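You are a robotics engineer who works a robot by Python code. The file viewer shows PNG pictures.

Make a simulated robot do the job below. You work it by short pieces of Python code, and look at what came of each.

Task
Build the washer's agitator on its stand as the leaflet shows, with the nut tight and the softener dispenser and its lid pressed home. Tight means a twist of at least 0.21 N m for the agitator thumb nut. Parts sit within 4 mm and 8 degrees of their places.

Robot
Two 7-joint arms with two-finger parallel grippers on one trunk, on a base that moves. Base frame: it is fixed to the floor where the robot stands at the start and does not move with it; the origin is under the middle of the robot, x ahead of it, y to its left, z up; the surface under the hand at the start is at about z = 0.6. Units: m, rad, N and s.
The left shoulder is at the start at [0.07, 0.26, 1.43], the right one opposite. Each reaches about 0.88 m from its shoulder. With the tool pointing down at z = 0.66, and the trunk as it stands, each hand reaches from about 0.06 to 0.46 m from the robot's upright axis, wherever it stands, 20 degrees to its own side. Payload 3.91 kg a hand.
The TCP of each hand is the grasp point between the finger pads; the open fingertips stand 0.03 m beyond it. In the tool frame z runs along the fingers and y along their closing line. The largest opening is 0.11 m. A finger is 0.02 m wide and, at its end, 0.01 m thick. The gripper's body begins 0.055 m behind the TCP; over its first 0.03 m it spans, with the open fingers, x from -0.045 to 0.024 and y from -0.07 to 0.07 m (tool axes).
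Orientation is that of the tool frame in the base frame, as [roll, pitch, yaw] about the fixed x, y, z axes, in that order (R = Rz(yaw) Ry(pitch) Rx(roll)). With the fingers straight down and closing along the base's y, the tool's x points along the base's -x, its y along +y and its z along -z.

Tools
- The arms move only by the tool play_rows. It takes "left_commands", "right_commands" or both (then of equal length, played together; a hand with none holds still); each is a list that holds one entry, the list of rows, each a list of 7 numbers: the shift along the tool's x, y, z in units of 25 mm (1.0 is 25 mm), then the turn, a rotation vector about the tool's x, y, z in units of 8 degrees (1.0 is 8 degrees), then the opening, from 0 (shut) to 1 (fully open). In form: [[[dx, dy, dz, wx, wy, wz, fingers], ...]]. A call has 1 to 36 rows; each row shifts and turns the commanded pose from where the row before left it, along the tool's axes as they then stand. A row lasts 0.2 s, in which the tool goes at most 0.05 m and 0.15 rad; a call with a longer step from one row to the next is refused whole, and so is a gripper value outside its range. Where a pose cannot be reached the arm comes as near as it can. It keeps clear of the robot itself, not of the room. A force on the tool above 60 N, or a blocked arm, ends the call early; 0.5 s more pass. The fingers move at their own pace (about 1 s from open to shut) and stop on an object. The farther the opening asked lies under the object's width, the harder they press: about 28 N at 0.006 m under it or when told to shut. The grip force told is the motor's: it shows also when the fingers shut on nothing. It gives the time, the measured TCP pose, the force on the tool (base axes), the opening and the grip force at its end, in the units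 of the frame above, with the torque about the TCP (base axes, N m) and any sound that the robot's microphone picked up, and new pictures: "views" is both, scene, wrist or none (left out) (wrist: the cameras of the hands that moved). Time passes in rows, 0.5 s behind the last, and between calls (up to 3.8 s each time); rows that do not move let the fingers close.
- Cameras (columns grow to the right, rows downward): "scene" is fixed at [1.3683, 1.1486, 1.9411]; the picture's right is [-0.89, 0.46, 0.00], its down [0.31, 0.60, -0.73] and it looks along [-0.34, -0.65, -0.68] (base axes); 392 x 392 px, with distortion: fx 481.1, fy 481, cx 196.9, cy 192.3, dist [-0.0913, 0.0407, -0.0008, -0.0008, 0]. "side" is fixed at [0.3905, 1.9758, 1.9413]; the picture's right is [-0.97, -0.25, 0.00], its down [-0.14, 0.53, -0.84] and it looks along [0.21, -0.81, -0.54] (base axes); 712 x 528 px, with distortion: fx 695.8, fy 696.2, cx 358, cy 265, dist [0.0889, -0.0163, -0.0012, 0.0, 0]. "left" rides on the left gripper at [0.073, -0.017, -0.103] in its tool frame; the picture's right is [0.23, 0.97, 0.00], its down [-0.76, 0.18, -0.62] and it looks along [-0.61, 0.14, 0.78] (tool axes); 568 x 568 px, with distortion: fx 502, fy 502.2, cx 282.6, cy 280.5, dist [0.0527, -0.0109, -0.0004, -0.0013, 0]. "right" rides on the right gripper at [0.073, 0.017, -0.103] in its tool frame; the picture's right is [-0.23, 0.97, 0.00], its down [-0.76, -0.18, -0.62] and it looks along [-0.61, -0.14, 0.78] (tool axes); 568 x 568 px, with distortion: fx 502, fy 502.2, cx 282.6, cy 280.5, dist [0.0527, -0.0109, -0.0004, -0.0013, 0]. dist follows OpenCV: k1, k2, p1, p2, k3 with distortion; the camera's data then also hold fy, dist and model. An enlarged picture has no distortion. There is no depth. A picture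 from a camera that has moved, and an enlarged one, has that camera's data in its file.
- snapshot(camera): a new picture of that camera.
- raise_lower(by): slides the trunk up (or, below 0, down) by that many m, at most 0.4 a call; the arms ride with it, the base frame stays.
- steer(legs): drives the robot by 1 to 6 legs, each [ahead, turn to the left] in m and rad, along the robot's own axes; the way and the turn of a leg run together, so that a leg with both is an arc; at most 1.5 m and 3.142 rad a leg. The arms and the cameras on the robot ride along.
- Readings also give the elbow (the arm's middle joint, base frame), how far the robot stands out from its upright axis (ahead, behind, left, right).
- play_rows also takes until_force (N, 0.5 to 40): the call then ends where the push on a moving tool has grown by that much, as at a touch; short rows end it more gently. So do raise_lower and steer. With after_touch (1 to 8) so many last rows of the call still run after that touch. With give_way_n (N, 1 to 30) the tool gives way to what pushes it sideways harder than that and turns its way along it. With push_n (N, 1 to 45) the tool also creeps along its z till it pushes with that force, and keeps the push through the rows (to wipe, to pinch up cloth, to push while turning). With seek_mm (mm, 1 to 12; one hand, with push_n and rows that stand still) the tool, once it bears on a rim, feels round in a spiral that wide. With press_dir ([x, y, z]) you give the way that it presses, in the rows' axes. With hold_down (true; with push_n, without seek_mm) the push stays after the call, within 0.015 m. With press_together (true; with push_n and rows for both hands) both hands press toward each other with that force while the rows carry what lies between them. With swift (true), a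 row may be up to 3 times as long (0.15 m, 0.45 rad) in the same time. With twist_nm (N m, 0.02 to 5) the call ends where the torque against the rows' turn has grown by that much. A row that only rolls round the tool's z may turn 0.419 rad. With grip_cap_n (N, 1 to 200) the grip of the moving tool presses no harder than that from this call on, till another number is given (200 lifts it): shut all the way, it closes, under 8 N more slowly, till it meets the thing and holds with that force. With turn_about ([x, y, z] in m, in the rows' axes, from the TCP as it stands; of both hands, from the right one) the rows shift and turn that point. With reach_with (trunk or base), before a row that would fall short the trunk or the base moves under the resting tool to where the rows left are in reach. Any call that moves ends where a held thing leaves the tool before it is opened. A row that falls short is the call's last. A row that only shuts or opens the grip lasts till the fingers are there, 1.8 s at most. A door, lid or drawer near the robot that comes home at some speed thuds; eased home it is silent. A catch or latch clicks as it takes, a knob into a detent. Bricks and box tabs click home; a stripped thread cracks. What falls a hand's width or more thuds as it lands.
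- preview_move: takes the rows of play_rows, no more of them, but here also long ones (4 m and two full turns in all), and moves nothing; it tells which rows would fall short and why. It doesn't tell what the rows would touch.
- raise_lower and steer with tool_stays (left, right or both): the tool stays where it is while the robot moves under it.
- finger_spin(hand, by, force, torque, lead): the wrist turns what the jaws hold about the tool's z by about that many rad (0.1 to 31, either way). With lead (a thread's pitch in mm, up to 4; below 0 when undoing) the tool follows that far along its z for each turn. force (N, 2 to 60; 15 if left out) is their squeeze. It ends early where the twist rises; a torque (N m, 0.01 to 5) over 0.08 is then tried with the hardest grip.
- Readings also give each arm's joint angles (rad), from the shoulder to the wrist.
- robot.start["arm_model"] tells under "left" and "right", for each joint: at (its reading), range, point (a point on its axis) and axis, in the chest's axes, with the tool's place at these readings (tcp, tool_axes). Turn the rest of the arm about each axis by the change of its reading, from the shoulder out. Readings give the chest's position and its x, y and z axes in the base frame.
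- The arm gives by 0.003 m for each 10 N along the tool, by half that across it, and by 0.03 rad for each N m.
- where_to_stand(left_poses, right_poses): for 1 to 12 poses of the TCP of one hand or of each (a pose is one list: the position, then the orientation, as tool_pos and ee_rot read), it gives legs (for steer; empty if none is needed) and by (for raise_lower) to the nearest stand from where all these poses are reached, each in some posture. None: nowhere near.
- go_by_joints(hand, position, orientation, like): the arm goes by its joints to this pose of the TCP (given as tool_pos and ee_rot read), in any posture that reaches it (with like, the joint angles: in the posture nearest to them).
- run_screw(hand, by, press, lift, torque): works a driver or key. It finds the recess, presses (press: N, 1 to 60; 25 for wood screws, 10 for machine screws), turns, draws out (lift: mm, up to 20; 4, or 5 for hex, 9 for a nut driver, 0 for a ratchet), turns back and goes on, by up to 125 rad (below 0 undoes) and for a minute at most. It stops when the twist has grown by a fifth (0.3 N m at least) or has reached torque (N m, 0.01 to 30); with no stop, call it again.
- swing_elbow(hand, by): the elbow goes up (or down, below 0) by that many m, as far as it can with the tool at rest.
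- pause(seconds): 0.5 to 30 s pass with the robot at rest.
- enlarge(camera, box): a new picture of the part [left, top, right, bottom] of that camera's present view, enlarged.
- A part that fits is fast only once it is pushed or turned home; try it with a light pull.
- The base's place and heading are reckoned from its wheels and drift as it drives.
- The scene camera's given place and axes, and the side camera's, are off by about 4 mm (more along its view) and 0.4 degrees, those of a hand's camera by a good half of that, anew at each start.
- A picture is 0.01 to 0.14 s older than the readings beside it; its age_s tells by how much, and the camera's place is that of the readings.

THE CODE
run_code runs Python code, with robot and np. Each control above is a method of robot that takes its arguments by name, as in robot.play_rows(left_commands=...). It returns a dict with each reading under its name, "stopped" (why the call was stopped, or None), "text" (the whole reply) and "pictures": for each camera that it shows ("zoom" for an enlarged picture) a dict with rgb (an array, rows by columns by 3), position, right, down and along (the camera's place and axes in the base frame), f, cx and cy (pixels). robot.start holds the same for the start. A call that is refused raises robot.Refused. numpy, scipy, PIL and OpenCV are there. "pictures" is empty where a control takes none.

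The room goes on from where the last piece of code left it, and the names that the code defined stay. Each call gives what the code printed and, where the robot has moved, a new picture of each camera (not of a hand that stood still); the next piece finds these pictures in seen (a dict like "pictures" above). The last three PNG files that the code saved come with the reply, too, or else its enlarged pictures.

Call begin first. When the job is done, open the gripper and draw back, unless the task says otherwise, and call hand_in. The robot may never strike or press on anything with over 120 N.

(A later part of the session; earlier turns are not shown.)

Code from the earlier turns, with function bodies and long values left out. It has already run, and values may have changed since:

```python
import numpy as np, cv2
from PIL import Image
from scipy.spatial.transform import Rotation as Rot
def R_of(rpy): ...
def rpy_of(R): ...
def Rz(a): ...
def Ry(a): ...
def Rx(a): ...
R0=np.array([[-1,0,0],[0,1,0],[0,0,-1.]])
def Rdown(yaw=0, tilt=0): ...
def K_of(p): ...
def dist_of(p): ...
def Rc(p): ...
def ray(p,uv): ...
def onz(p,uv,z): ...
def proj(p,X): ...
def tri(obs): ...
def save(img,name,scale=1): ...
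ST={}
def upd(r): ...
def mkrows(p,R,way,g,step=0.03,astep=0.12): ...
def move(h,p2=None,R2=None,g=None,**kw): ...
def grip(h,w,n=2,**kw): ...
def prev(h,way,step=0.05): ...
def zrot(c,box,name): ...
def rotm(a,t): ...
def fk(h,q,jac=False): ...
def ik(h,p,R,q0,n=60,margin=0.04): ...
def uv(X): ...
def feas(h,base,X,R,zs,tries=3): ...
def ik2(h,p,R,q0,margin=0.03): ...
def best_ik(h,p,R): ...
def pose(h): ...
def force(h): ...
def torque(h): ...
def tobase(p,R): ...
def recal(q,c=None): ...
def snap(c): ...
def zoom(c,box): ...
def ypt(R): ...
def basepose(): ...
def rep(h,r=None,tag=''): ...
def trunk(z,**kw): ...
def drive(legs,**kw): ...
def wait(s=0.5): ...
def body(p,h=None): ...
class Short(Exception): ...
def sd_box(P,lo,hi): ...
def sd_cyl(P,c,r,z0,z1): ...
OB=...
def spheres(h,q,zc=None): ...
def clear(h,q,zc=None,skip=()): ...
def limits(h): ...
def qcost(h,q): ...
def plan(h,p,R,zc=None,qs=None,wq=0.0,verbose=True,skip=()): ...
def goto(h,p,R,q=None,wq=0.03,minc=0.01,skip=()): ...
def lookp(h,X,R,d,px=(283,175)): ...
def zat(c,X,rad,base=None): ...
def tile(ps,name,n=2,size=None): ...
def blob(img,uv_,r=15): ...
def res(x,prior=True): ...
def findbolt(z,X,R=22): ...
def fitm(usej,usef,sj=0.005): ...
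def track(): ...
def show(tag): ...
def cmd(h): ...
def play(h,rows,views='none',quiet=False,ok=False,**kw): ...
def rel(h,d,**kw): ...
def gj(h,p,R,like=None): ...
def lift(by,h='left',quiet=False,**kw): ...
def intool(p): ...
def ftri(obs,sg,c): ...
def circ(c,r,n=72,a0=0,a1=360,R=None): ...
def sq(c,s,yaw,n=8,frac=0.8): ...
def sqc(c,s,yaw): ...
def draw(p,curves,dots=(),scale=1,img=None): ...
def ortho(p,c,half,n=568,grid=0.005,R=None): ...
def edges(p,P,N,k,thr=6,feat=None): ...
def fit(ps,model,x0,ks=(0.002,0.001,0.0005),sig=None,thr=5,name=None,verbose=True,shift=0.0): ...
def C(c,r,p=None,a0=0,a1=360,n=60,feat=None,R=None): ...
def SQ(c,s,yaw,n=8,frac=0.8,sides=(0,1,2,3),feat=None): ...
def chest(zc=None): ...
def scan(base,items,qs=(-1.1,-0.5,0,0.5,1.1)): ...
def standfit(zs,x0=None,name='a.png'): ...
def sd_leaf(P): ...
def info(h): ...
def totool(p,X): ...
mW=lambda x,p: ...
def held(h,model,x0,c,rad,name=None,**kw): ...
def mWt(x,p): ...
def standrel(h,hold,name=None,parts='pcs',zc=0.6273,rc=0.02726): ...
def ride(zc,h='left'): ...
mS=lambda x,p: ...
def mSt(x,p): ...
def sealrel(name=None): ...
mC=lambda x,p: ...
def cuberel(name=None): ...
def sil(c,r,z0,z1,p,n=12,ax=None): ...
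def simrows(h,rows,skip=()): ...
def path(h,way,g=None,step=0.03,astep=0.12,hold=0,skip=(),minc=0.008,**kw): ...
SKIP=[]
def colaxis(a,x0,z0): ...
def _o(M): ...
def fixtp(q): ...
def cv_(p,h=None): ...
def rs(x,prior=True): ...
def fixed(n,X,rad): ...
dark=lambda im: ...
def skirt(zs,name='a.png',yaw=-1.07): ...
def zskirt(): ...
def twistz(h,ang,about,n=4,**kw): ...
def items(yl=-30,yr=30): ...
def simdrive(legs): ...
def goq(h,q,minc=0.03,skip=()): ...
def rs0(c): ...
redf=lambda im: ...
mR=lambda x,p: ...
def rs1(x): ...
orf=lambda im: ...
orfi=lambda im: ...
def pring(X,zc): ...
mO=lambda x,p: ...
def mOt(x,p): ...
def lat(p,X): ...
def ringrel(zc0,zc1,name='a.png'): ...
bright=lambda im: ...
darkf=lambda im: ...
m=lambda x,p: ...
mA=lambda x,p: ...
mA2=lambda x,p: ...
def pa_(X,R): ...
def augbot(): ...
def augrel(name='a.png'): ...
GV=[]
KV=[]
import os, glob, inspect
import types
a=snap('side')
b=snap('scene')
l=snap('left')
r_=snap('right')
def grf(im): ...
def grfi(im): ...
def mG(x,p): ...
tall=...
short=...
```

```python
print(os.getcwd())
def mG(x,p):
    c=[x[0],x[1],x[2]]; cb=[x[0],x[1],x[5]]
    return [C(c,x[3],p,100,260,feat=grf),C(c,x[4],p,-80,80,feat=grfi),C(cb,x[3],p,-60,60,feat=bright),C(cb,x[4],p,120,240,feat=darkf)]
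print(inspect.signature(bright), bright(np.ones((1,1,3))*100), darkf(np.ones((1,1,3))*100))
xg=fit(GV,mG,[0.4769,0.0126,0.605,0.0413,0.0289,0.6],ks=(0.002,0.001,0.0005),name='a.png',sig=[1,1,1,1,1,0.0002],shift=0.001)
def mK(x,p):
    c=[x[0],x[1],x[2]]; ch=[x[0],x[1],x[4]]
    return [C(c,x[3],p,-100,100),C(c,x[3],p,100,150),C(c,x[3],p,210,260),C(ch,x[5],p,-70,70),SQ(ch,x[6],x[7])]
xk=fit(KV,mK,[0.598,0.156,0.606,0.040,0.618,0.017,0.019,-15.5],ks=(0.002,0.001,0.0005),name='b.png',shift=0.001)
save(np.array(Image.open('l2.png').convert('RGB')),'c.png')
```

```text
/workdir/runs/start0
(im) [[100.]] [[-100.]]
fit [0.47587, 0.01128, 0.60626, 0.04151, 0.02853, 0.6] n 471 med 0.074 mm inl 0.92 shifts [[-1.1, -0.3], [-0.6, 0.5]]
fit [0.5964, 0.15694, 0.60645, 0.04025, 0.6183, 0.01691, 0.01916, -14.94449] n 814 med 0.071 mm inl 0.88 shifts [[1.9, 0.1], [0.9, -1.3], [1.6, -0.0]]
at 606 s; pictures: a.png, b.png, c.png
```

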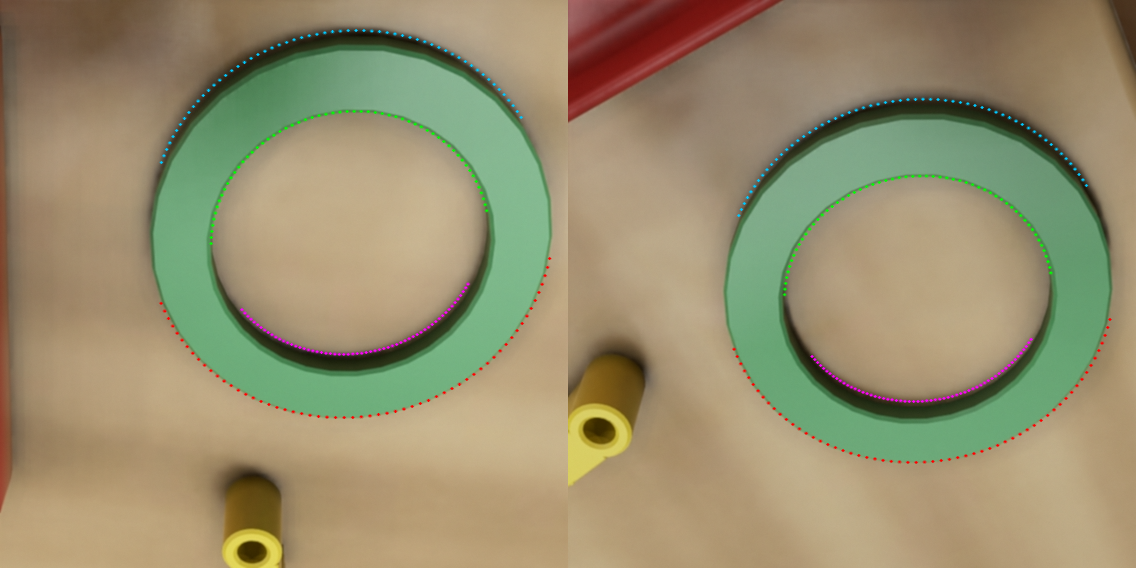

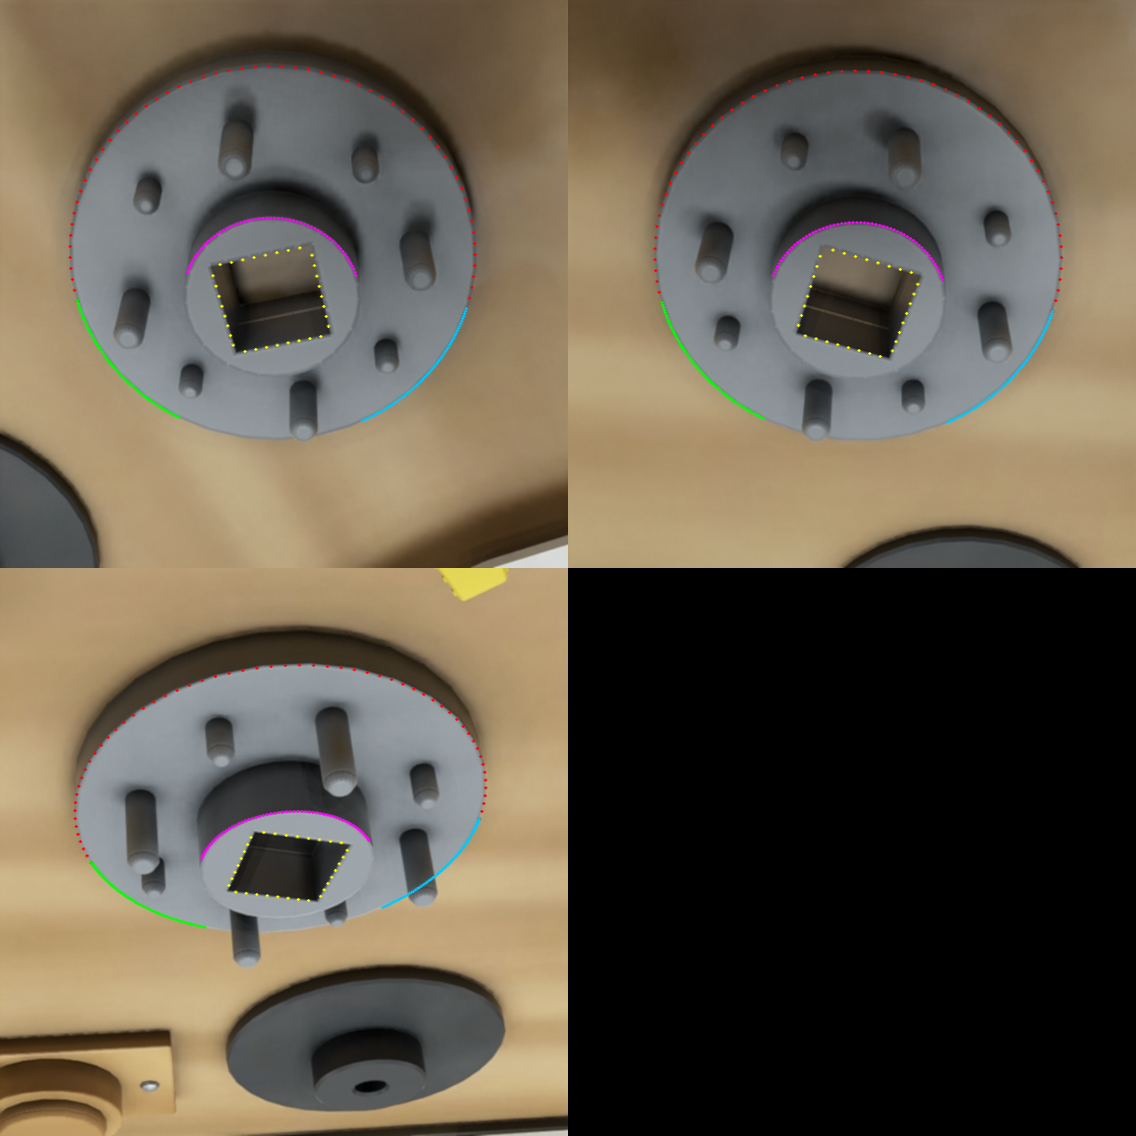

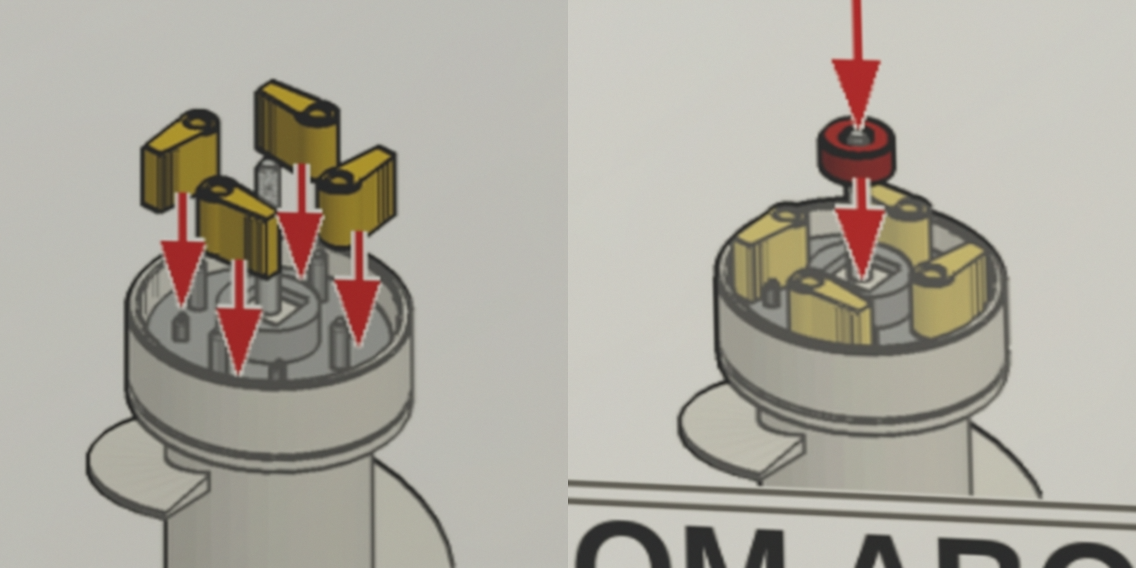

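View /workdir/runs/start0/l1.png

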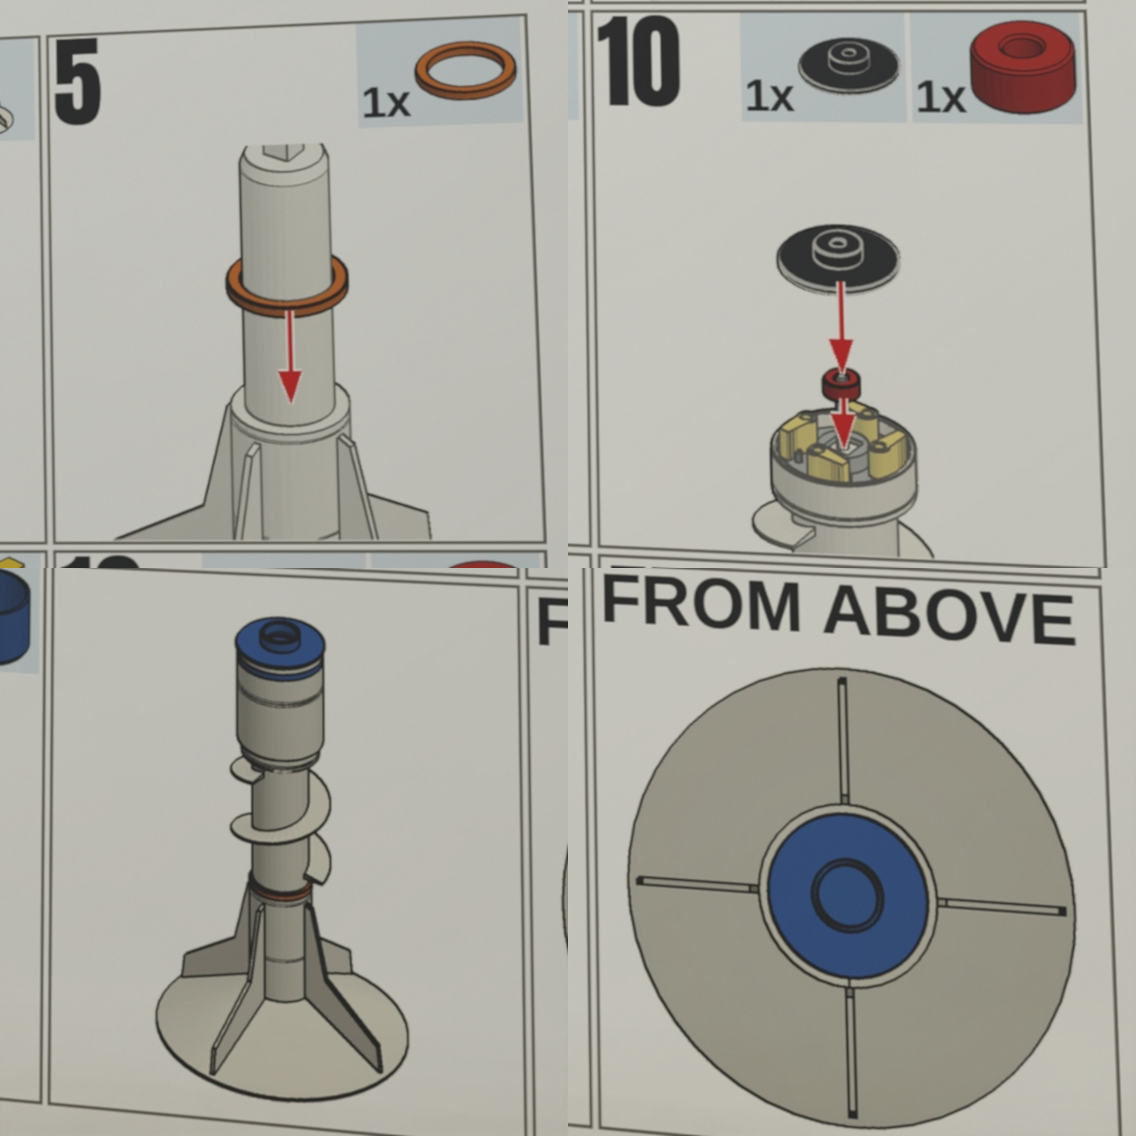

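View /workdir/runs/start0/l0.png

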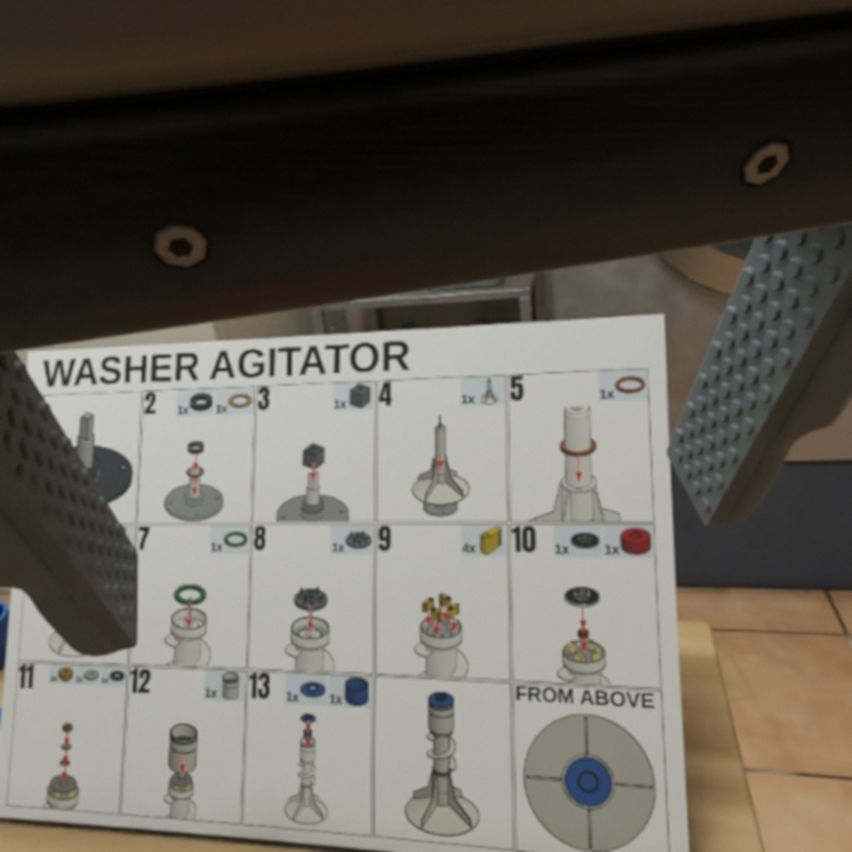

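View /workdir/runs/start0/l3.png

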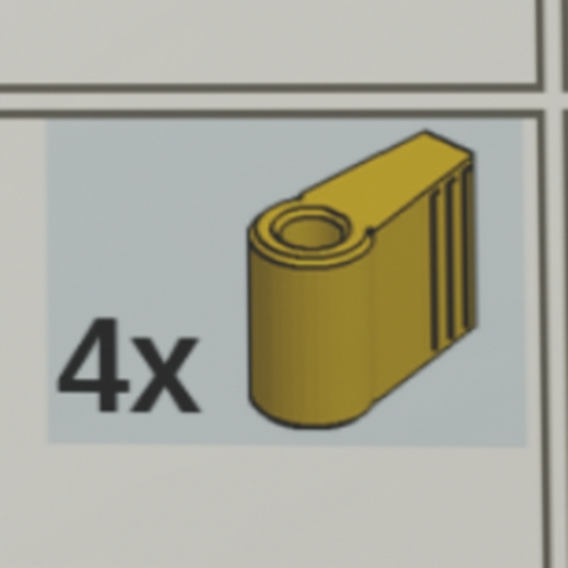

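```python
GRc=np.array([0.4763,0.0118,0.606])
for y in(25,35,45):
    plan('right',GRc+[0,0,0.025],Rdown(y,0),wq=0.03)
for y in(0,20,35,50,70):
    plan('right',[0.5868,0.386,1.047],Rdown(y,0),wq=0.0,skip=('agi','agis','agi3'))
info('right')
prev('right',[([0.49,0.05,0.70],Rdown(35,10)),(GRc+[0,0,0.06],Rdown(35,0)),(GRc+[0,0,0.025],None)])
```

```text
plan right zc None cost 0.18 [ 0.66  0.72 -1.52  1.3  -0.79 -0.45  1.68] (0.061, 'tray', 11)
plan right zc None cost 0.17 [ 0.66  0.72 -1.53  1.3  -0.78 -0.45  1.5 ] (0.062, 'tray', 11)
plan right zc None cost 0.16 [ 0.66  0.72 -1.53  1.3  -0.78 -0.45  1.33] (0.063, 'tray', 11)
no solution None
plan right zc None cost 1.03 [ 1.78 -0.06 -1.9   1.29 -1.3   0.3   2.75] (0.402, 'disp', 15)
plan right zc None cost 0.68 [ 1.84 -0.07 -2.01  1.32 -1.19  0.37  2.54] (0.4, 'disp', 14)
plan right zc None cost 0.54 [ 1.92 -0.1  -2.16  1.37 -1.02  0.46  2.37] (0.4, 'disp', 14)
plan right zc None cost 0.49 [ 1.91 -0.1  -2.15  1.37 -1.02  0.45  2.02] (0.401, 'disp', 14)
   q [0.476, 0.649, -1.258, 1.607, -0.384, -0.92, 1.555] (0.103, 'agi2', 15)
every row is in reach
at 606 s; pictures: scene, side
```

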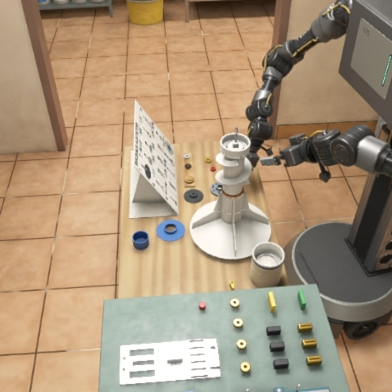

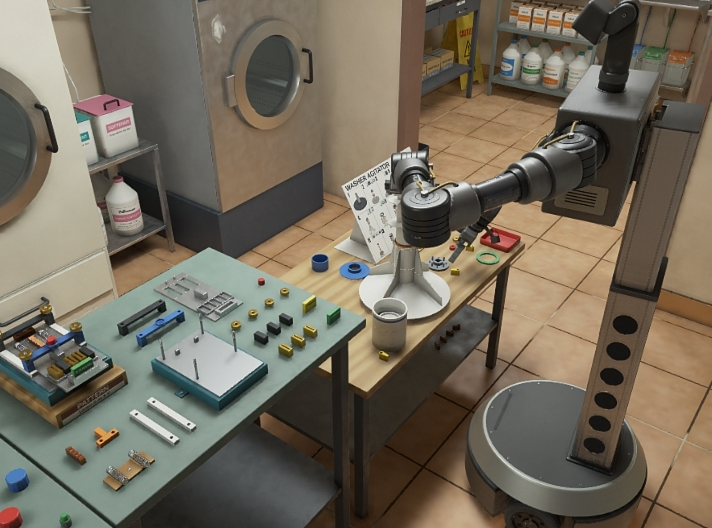

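```python
path('right',[([0.49,0.05,0.70],Rdown(42,10)),(GRc+[0,0,0.055],Rdown(42,0))],g=0.097/0.11,hold=2)
z=zat('right',GRc,0.05)
def mG2(x,p):
    c=[x[0],x[1],x[2]]; cb=[x[0],x[1],x[2]-0.006]
    return [C(c,0.0415,p,130,230,feat=grf),C(c,0.0285,p,-80,80,feat=grfi),C(cb,0.0415,p,-50,50,feat=bright),C(cb,0.0285,p,120,240,feat=darkf)]
x=fit([z],mG2,GRc,name='a.png'); print(totool(z,x)); info('right')
```

```text
right t 608.0 p [0.4755 0.0136 0.6624] ypt [42.2  0.1  0.1] F [0.  0.8 0.7] T [0.03 0.   0.01] w 0.0971 gf 0.0 zc 1.2911 stop None
   > left_mean force: [-0.01, 0.19, 0.07]
   > right_mean force: [-0.44, -0.74, -0.54]
fit [0.47503, 0.01128, 0.60548] n 193 med 0.082 mm inl 0.97
[ 0.0007 -0.0021  0.0557]
   q [0.586, 0.771, -1.316, 1.421, -0.93, -0.553, 1.375] (0.093, 'tray', 11)
at 608 s; pictures: scene, right, side, a.png
```

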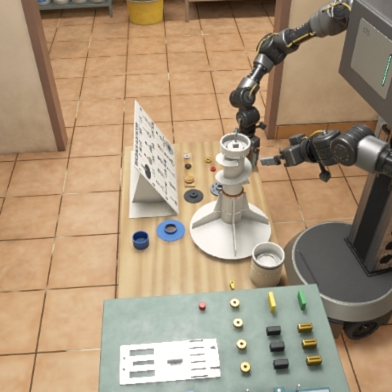

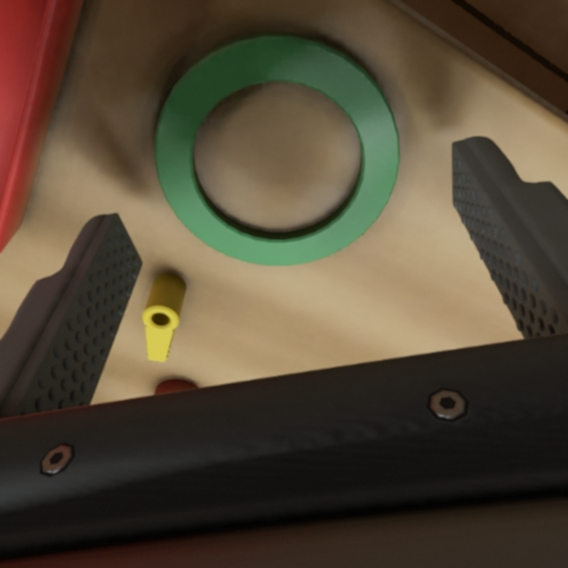

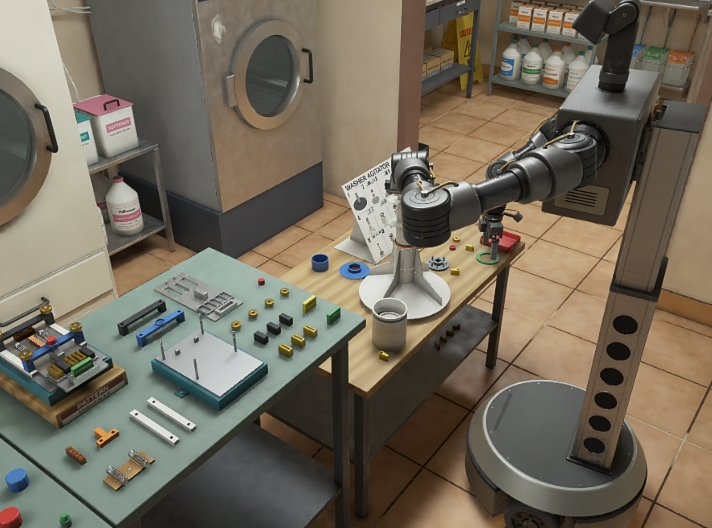

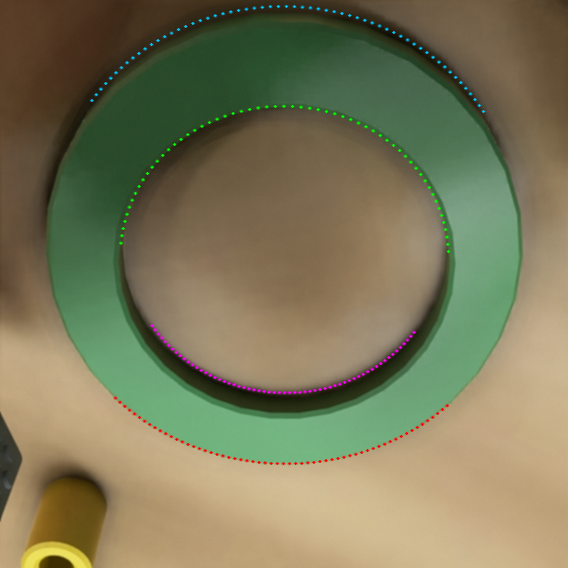

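```python
def trel(h,d,**kw):
    p,R=cmd(h); return move(h,p+R@np.array(d,float),**kw)
trel('right',[0.0005,-0.0015,0.029],step=0.005,until_force=5,hold=2)
z=zat('right',x,0.05)
x=fit([z],mG2,x,name='a.png'); print(totool(z,x))
```

```text
right t 609.8 p [0.4754 0.0119 0.6306] ypt [42.2  0.1  0. ] F [ 0.3 -0.1  0.1] T [ 0.02 -0.04 -0.03] w 0.0971 gf 0.0 zc 1.2911 stop None
   > left_mean force: [0.36, -0.35, 0.18]
   > right_mean force: [0.21, -0.27, -0.22]
fit [0.47422, 0.01249, 0.60549] n 182 med 0.062 mm inl 1.00
[ 0.0002 -0.0001  0.025 ]
at 610 s; pictures: scene, right, side, a.png
```

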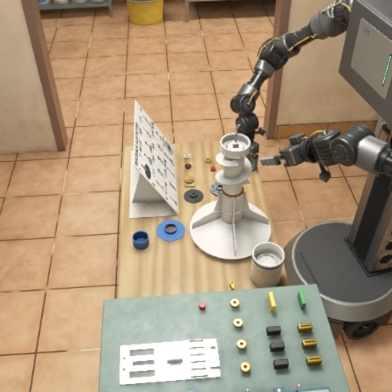

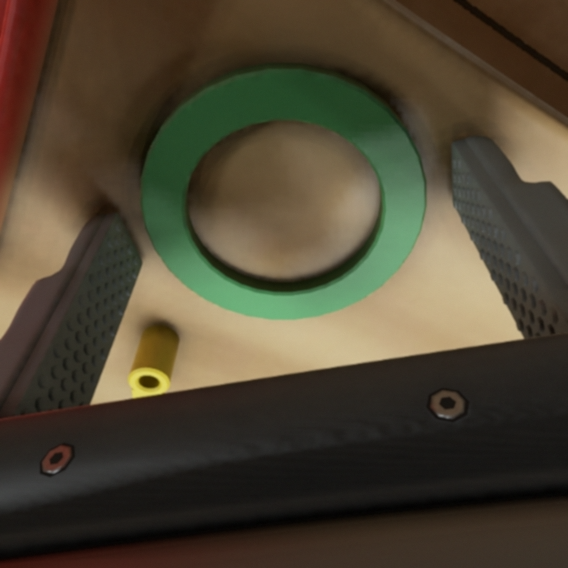

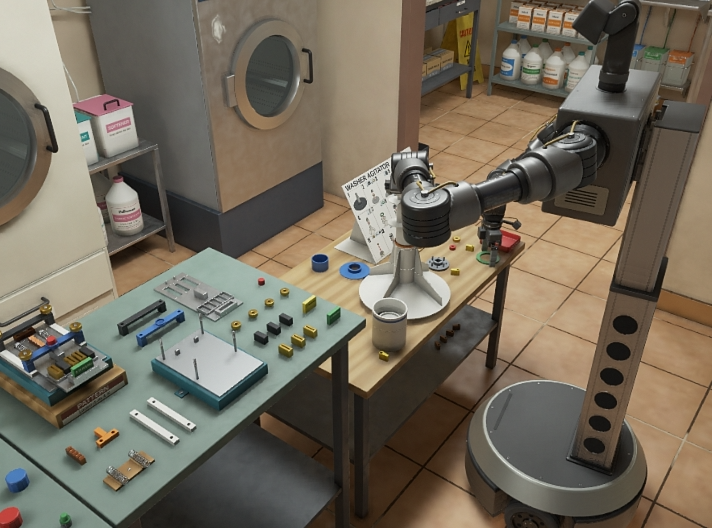

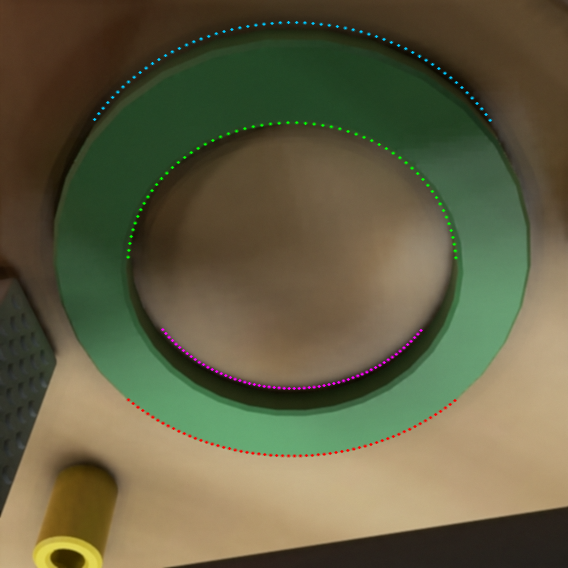

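```python
grip('right',0.088,2,quiet=True); grip('right',0.077,4)
rel('right',[0,0,0.03],step=0.01,hold=1)
p,R=pose('right')
z=zat('right',p+R@[0,0,0.025],0.05)
def mG3(x,p):
    Rr=p['tR']@R0@Rot.from_rotvec([x[3],x[4],0]).as_matrix()
    c=p['tp']+p['tR']@np.array(x[:3]); cb=c-0.006*Rr[:,2]
    return [C(c,0.0415,p,130,230,feat=grf,R=Rr),C(c,0.0285,p,-80,80,feat=grfi,R=Rr),C(cb,0.0415,p,-50,50,feat=bright,R=Rr),C(cb,0.0285,p,120,240,feat=darkf,R=Rr)]
xh=fit([z],mG3,[0,0,0.025,0,0],name='a.png')
```

```text
right t 612.0 p [0.477  0.0114 0.6324] ypt [42.2  0.1  0. ] F [ 0.1 -1.5  1.2] T [ 0.05 -0.01  0.02] w 0.0819 gf 21.4 zc 1.2911 stop None
   > left_mean force: [-0.01, -0.14, 0.15]
   > right_mean force: [-0.05, 0.14, 0.09]
 right t 613.6 p [0.4756 0.0128 0.6612] ypt [42.2  0.1  0. ] F [0.6 0.4 0.1] T [ 0.05 -0.01  0.02] w 0.0819 gf 21.8 zc 1.2903 stop None
fit [0.0003, 9e-05, 0.02463, -0.00415, -0.0007] n 181 med 0.093 mm inl 0.65
at 614 s; pictures: scene, right, side, a.png
```

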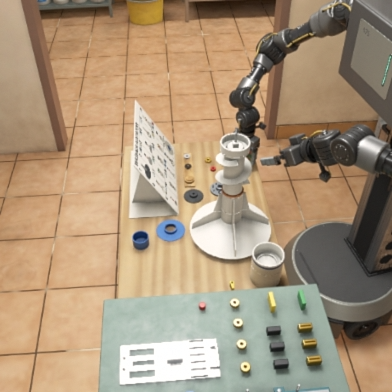

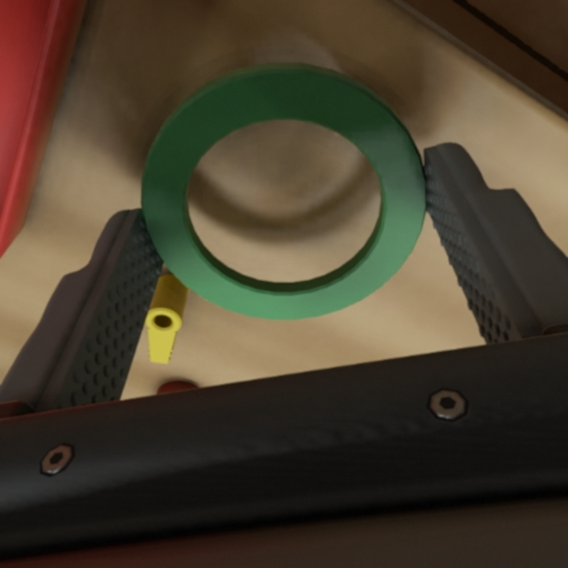

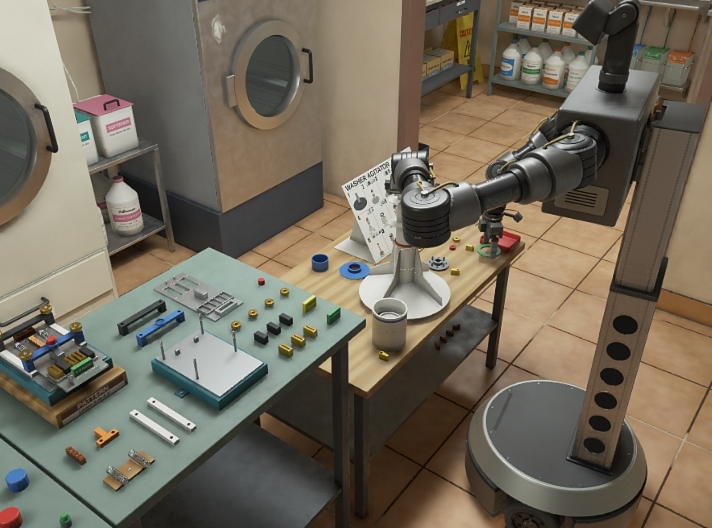

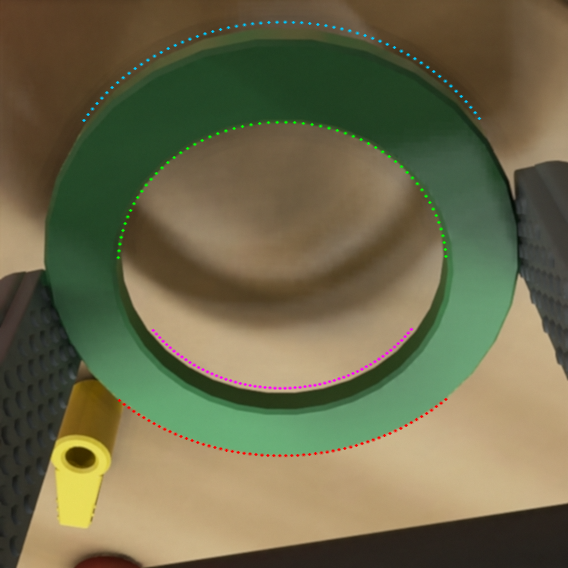

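```python
SHR=np.array([0.5865,0.3857])
way=[([0.47,0.05,0.80],Rdown(50,0)),([0.50,0.15,1.0],None),([0.54,0.25,1.115],None),([*SHR,1.115],None)]
prev('right',way)
p,R=cmd('right'); print(simrows('right',mkrows(p,R,way,0.7)))
plan('right',[*SHR,1.115],Rdown(50,0),skip=('agi','agis','agi3'))
```

```text
every row is in reach
((0.096, 'agis', 12), array([ 1.6444, -0.0702, -1.3185,  1.0963, -1.8244, -0.0462,  2.0552]))
plan right zc None cost 0.81 [ 1.94 -0.06 -1.93  1.31 -1.3   0.45  2.24] (0.465, 'disp', 14)
at 614 s; pictures: scene, side
```

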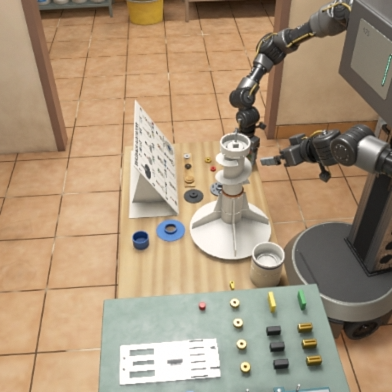

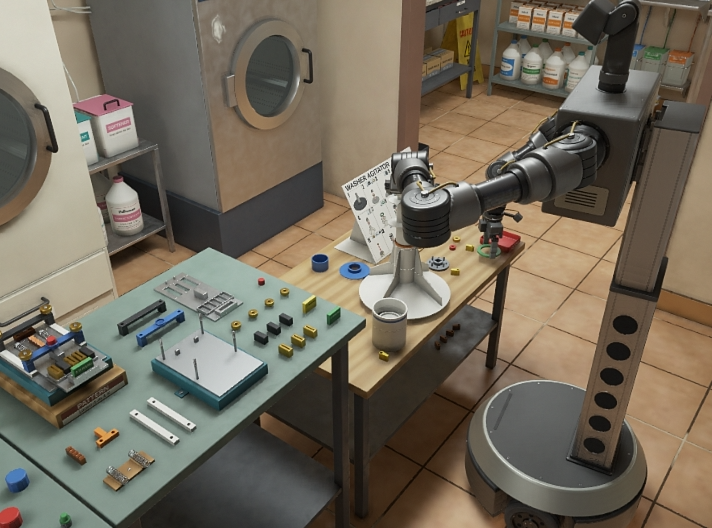

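```python
path('right',way[:2],step=0.025); info('right')
path('right',way[2:3],step=0.02); info('right')
print(clear('right',ST['right_joint angles']))
```

```text
right t 617.3 p [0.4959 0.1519 0.9992] ypt [50.1  0.2 -0.3] F [-0.4 -0.3 -0.8] T [ 0.06 -0.01  0.01] w 0.0819 gf 21.7 zc 1.2932 stop None
   q [1.756, 0.574, -1.963, 2.185, -1.246, -0.044, 2.447] (0.144, 'agi', 14)
 right t 619.6 p [0.5394 0.2481 1.1163] ypt [50.   0.3 -0.4] F [0.5 0.3 0. ] T [0.01 0.01 0.03] w 0.0819 gf 21.6 zc 1.29 stop None
   q [2.053, 0.311, -1.969, 1.922, -1.19, 0.34, 2.457] (0.137, 'agis', 14)
(0.137, 'agis', 14)
at 620 s; pictures: scene, right, side
```

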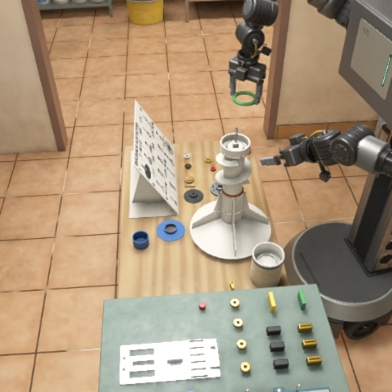

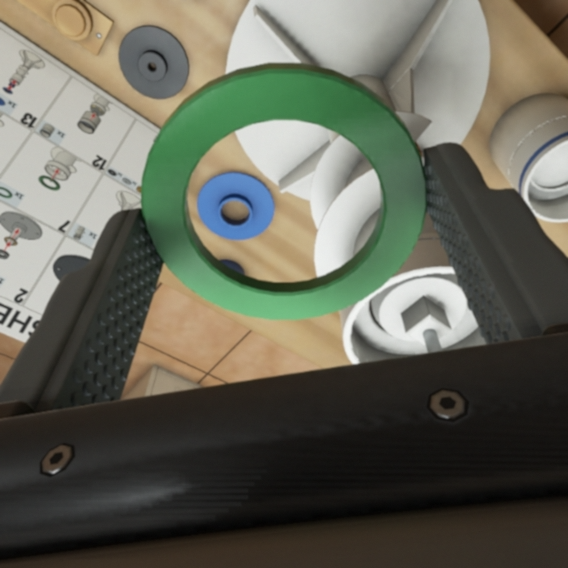

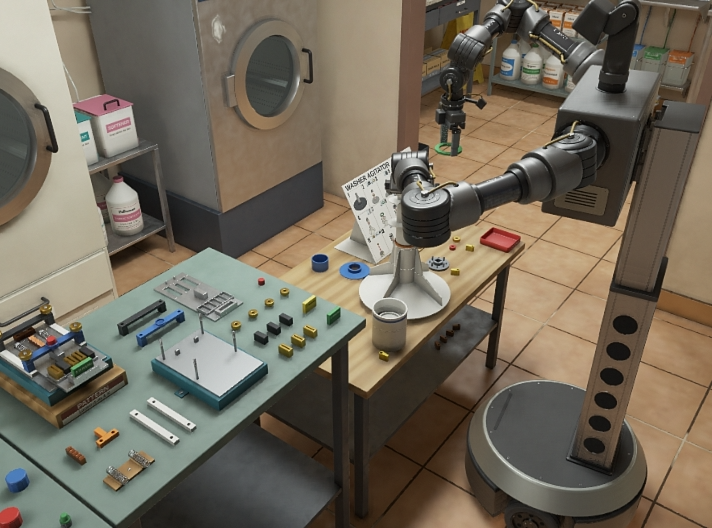

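```python
path('right',[([*SHR,1.117],Rdown(50,0))],step=0.02,hold=2,skip=('agi','agis','agi3')); info('right')
z=zat('right',[*SHR,1.01],0.06); zl=zat('left',[*SHR,1.05],0.07)
cur=[circ([*SHR,1.017],0.0465),circ([*SHR,1.017],0.0425),circ([*SHR,0.999],0.024),circ([*SHR,1.071],0.003,12)]
tile([draw(z,cur),draw(zl,cur),z,zl],'a.png')
```

```text
right t 622.0 p [0.5853 0.3845 1.1183] ypt [50.   0.4  0. ] F [ 0.3 -0.6 -0.1] T [ 0.01  0.02 -0.01] w 0.0819 gf 21.2 zc 1.2894 stop None
   > left_mean force: [-0.17, -0.1, 0.12]
   > right_mean force: [0.29, 0.58, -0.14]
   q [1.995, -0.065, -2.004, 1.356, -1.201, 0.504, 2.299] (0.099, 'agis', 13)
at 622 s; pictures: scene, right, side, a.png
```

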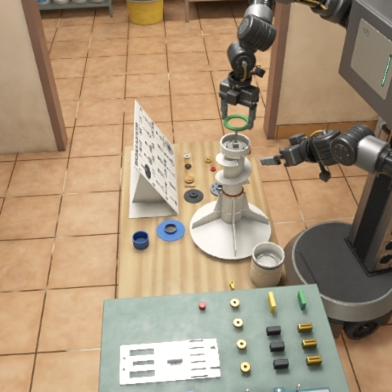

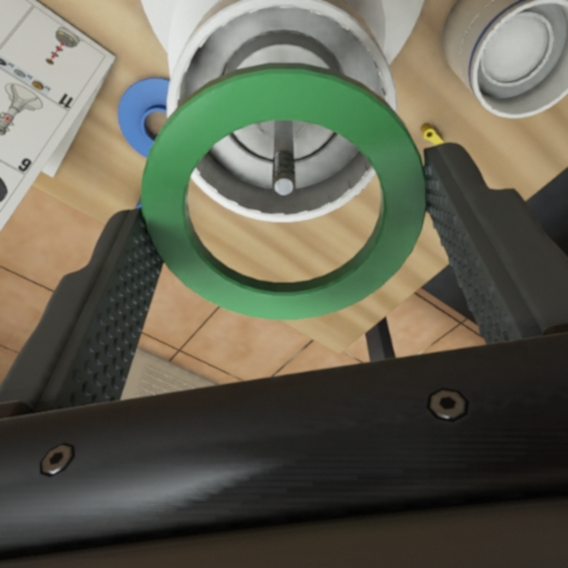

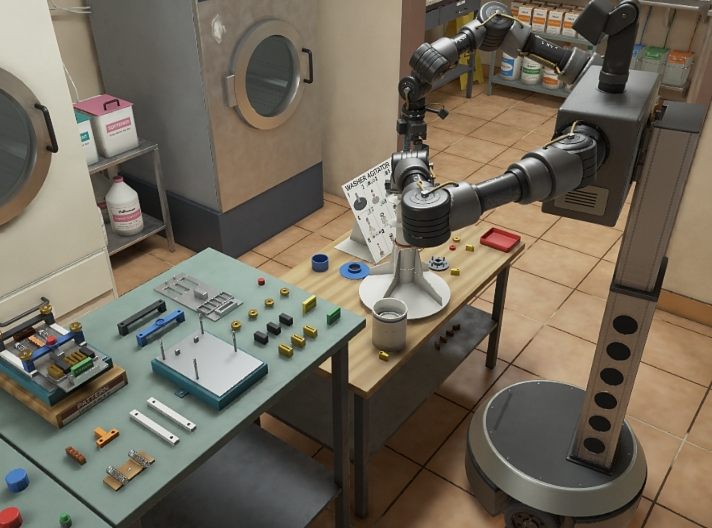

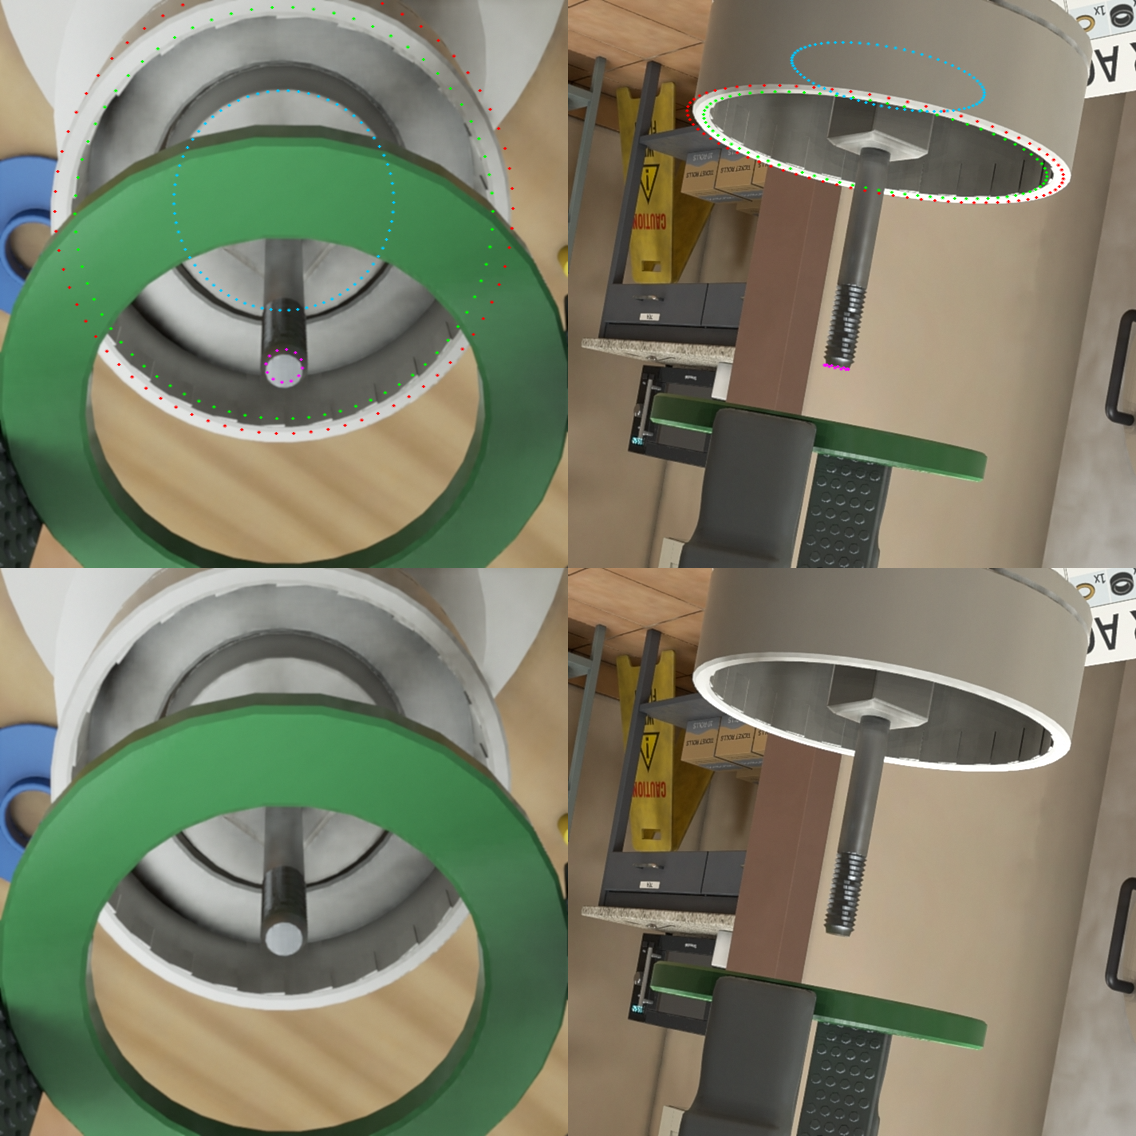

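```python
SKIP[:]=['agi','agis','agi3']
path('right',[([0.5872,0.3865,1.053],Rdown(50,0))],step=0.01,hold=2,until_force=4)
def gview():
    z=zat('right',[*SHR,1.02],0.056); zl=zat('left',[*SHR,1.02],0.056); return z,zl
z,zl=gview()
xh=fit([z],mG3,[0,0,0.025,0,0])
tile([z,zl],'a.png')
```

```text
right t 625.0 p [0.5859 0.3862 1.0528] ypt [50.1  0.4 -0. ] F [ 0.1 -0.7 -0.9] T [-0.01 -0.    0.  ] w 0.0819 gf 22.1 zc 1.289 stop None
   > left_mean force: [-0.17, -0.04, 0.17]
   > right_mean force: [0.31, 0.01, -0.77]
fit [0.00234, 0.0001, 0.02087, 0.01138, 0.04379] n 179 med 0.203 mm inl 0.67
at 625 s; pictures: scene, right, side, a.png
```

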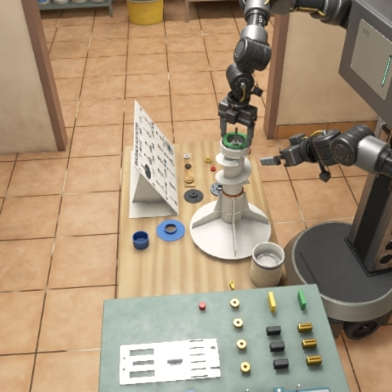

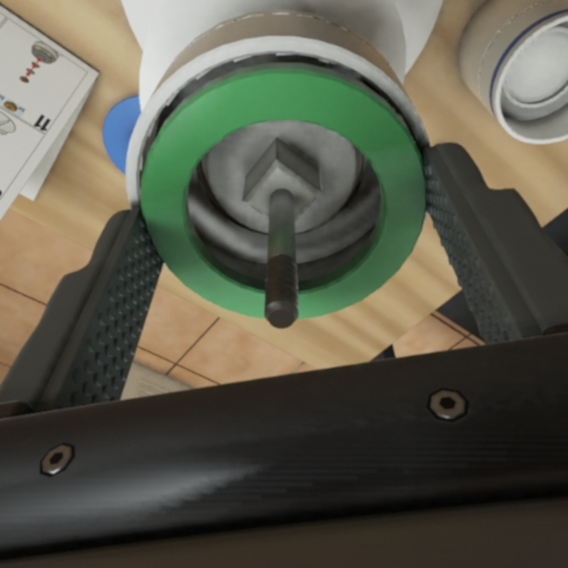

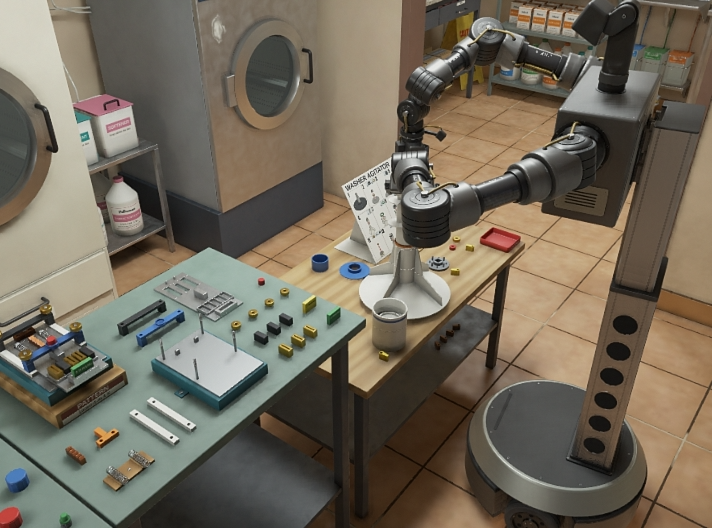

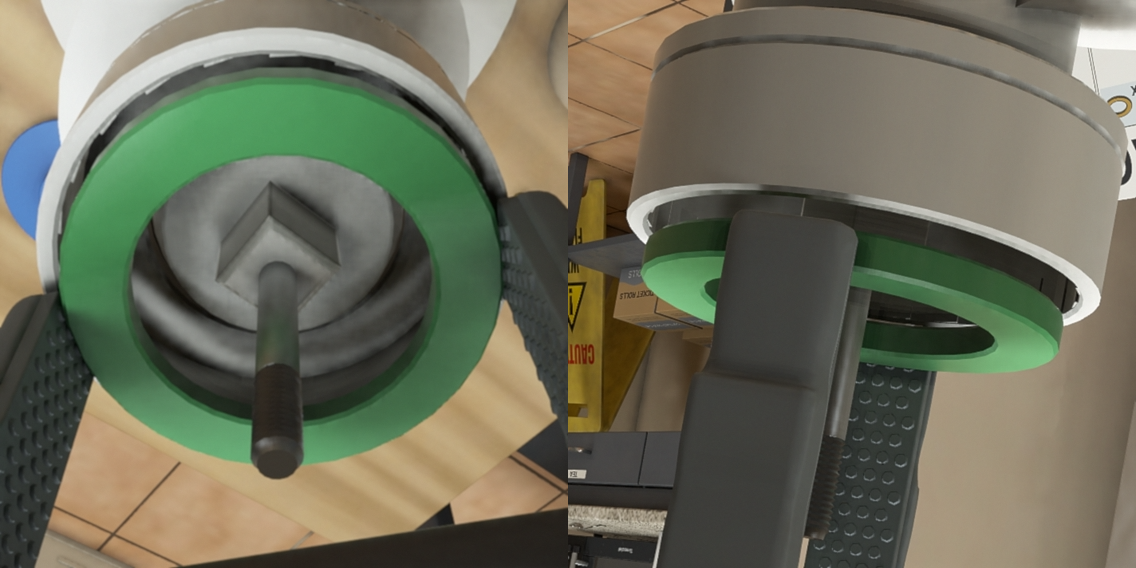

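```python
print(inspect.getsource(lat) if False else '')
def mCup(x,p):
    c=[x[0],x[1],x[2]]
    return [C(c,0.0465,p,-115,115,feat=None)]
def mCupR(x,p):
    c=[x[0],x[1],x[2]]
    return [C(c,0.0465,p,-75,75,feat=None)]
def mGL(x,p):
    c=[x[0],x[1],x[2]]
    return [C(c,0.0413,p,95,150,feat=grf),C(c,0.0413,p,210,265,feat=grf),C(np.array(c)-[0,0,0.0045],0.0413,p,-85,-40,feat=grf),C(np.array(c)-[0,0,0.0045],0.0413,p,40,85,feat=grf)]
def latv(p,X):
    d=np.array(X)-p['position']; d[2]=0; d/=np.linalg.norm(d); return np.array([-d[1],d[0],0])
def grel(z,zl,name='a.png'):
    cr=fit([z],mCupR,[0.587,0.386,1.017],sig=[1,1,0.0005],ks=(0.0015,0.0007,0.0004)); i1=fit.ims[0]
    gr=z['tp']+z['tR']@[0.0002,0,0.025]
    cl=fit([zl],mCup,[0.589,0.385,1.017],sig=[0.002,0.002,0.001],ks=(0.002,0.001,0.0004)); i2=fit.ims[0]
    gl=fit([zl],mGL,gr+(cl-cr),sig=[0.002,0.002,0.001],ks=(0.002,0.001,0.0004)); i3=fit.ims[0]
    i4=draw(z,[circ(gr,0.0413),circ(gr,0.0285)])
    tile([i1,i4,i2,i3],name)
    a,b=latv(z,cr),latv(zl,cl)
    d=np.linalg.solve(np.array([a[:2],b[:2]]),[a@(cr-gr),b@(cl-gl)])
    print('right only',cr-gr,'left only',cl-gl,'lateral',d)
    return d
d=grel(z,zl)
```

```text
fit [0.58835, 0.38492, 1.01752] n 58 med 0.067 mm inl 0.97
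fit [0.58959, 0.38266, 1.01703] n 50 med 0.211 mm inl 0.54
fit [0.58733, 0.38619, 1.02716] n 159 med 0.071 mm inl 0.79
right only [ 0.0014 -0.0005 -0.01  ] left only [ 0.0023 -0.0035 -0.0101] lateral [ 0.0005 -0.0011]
at 625 s; pictures: a.png
```

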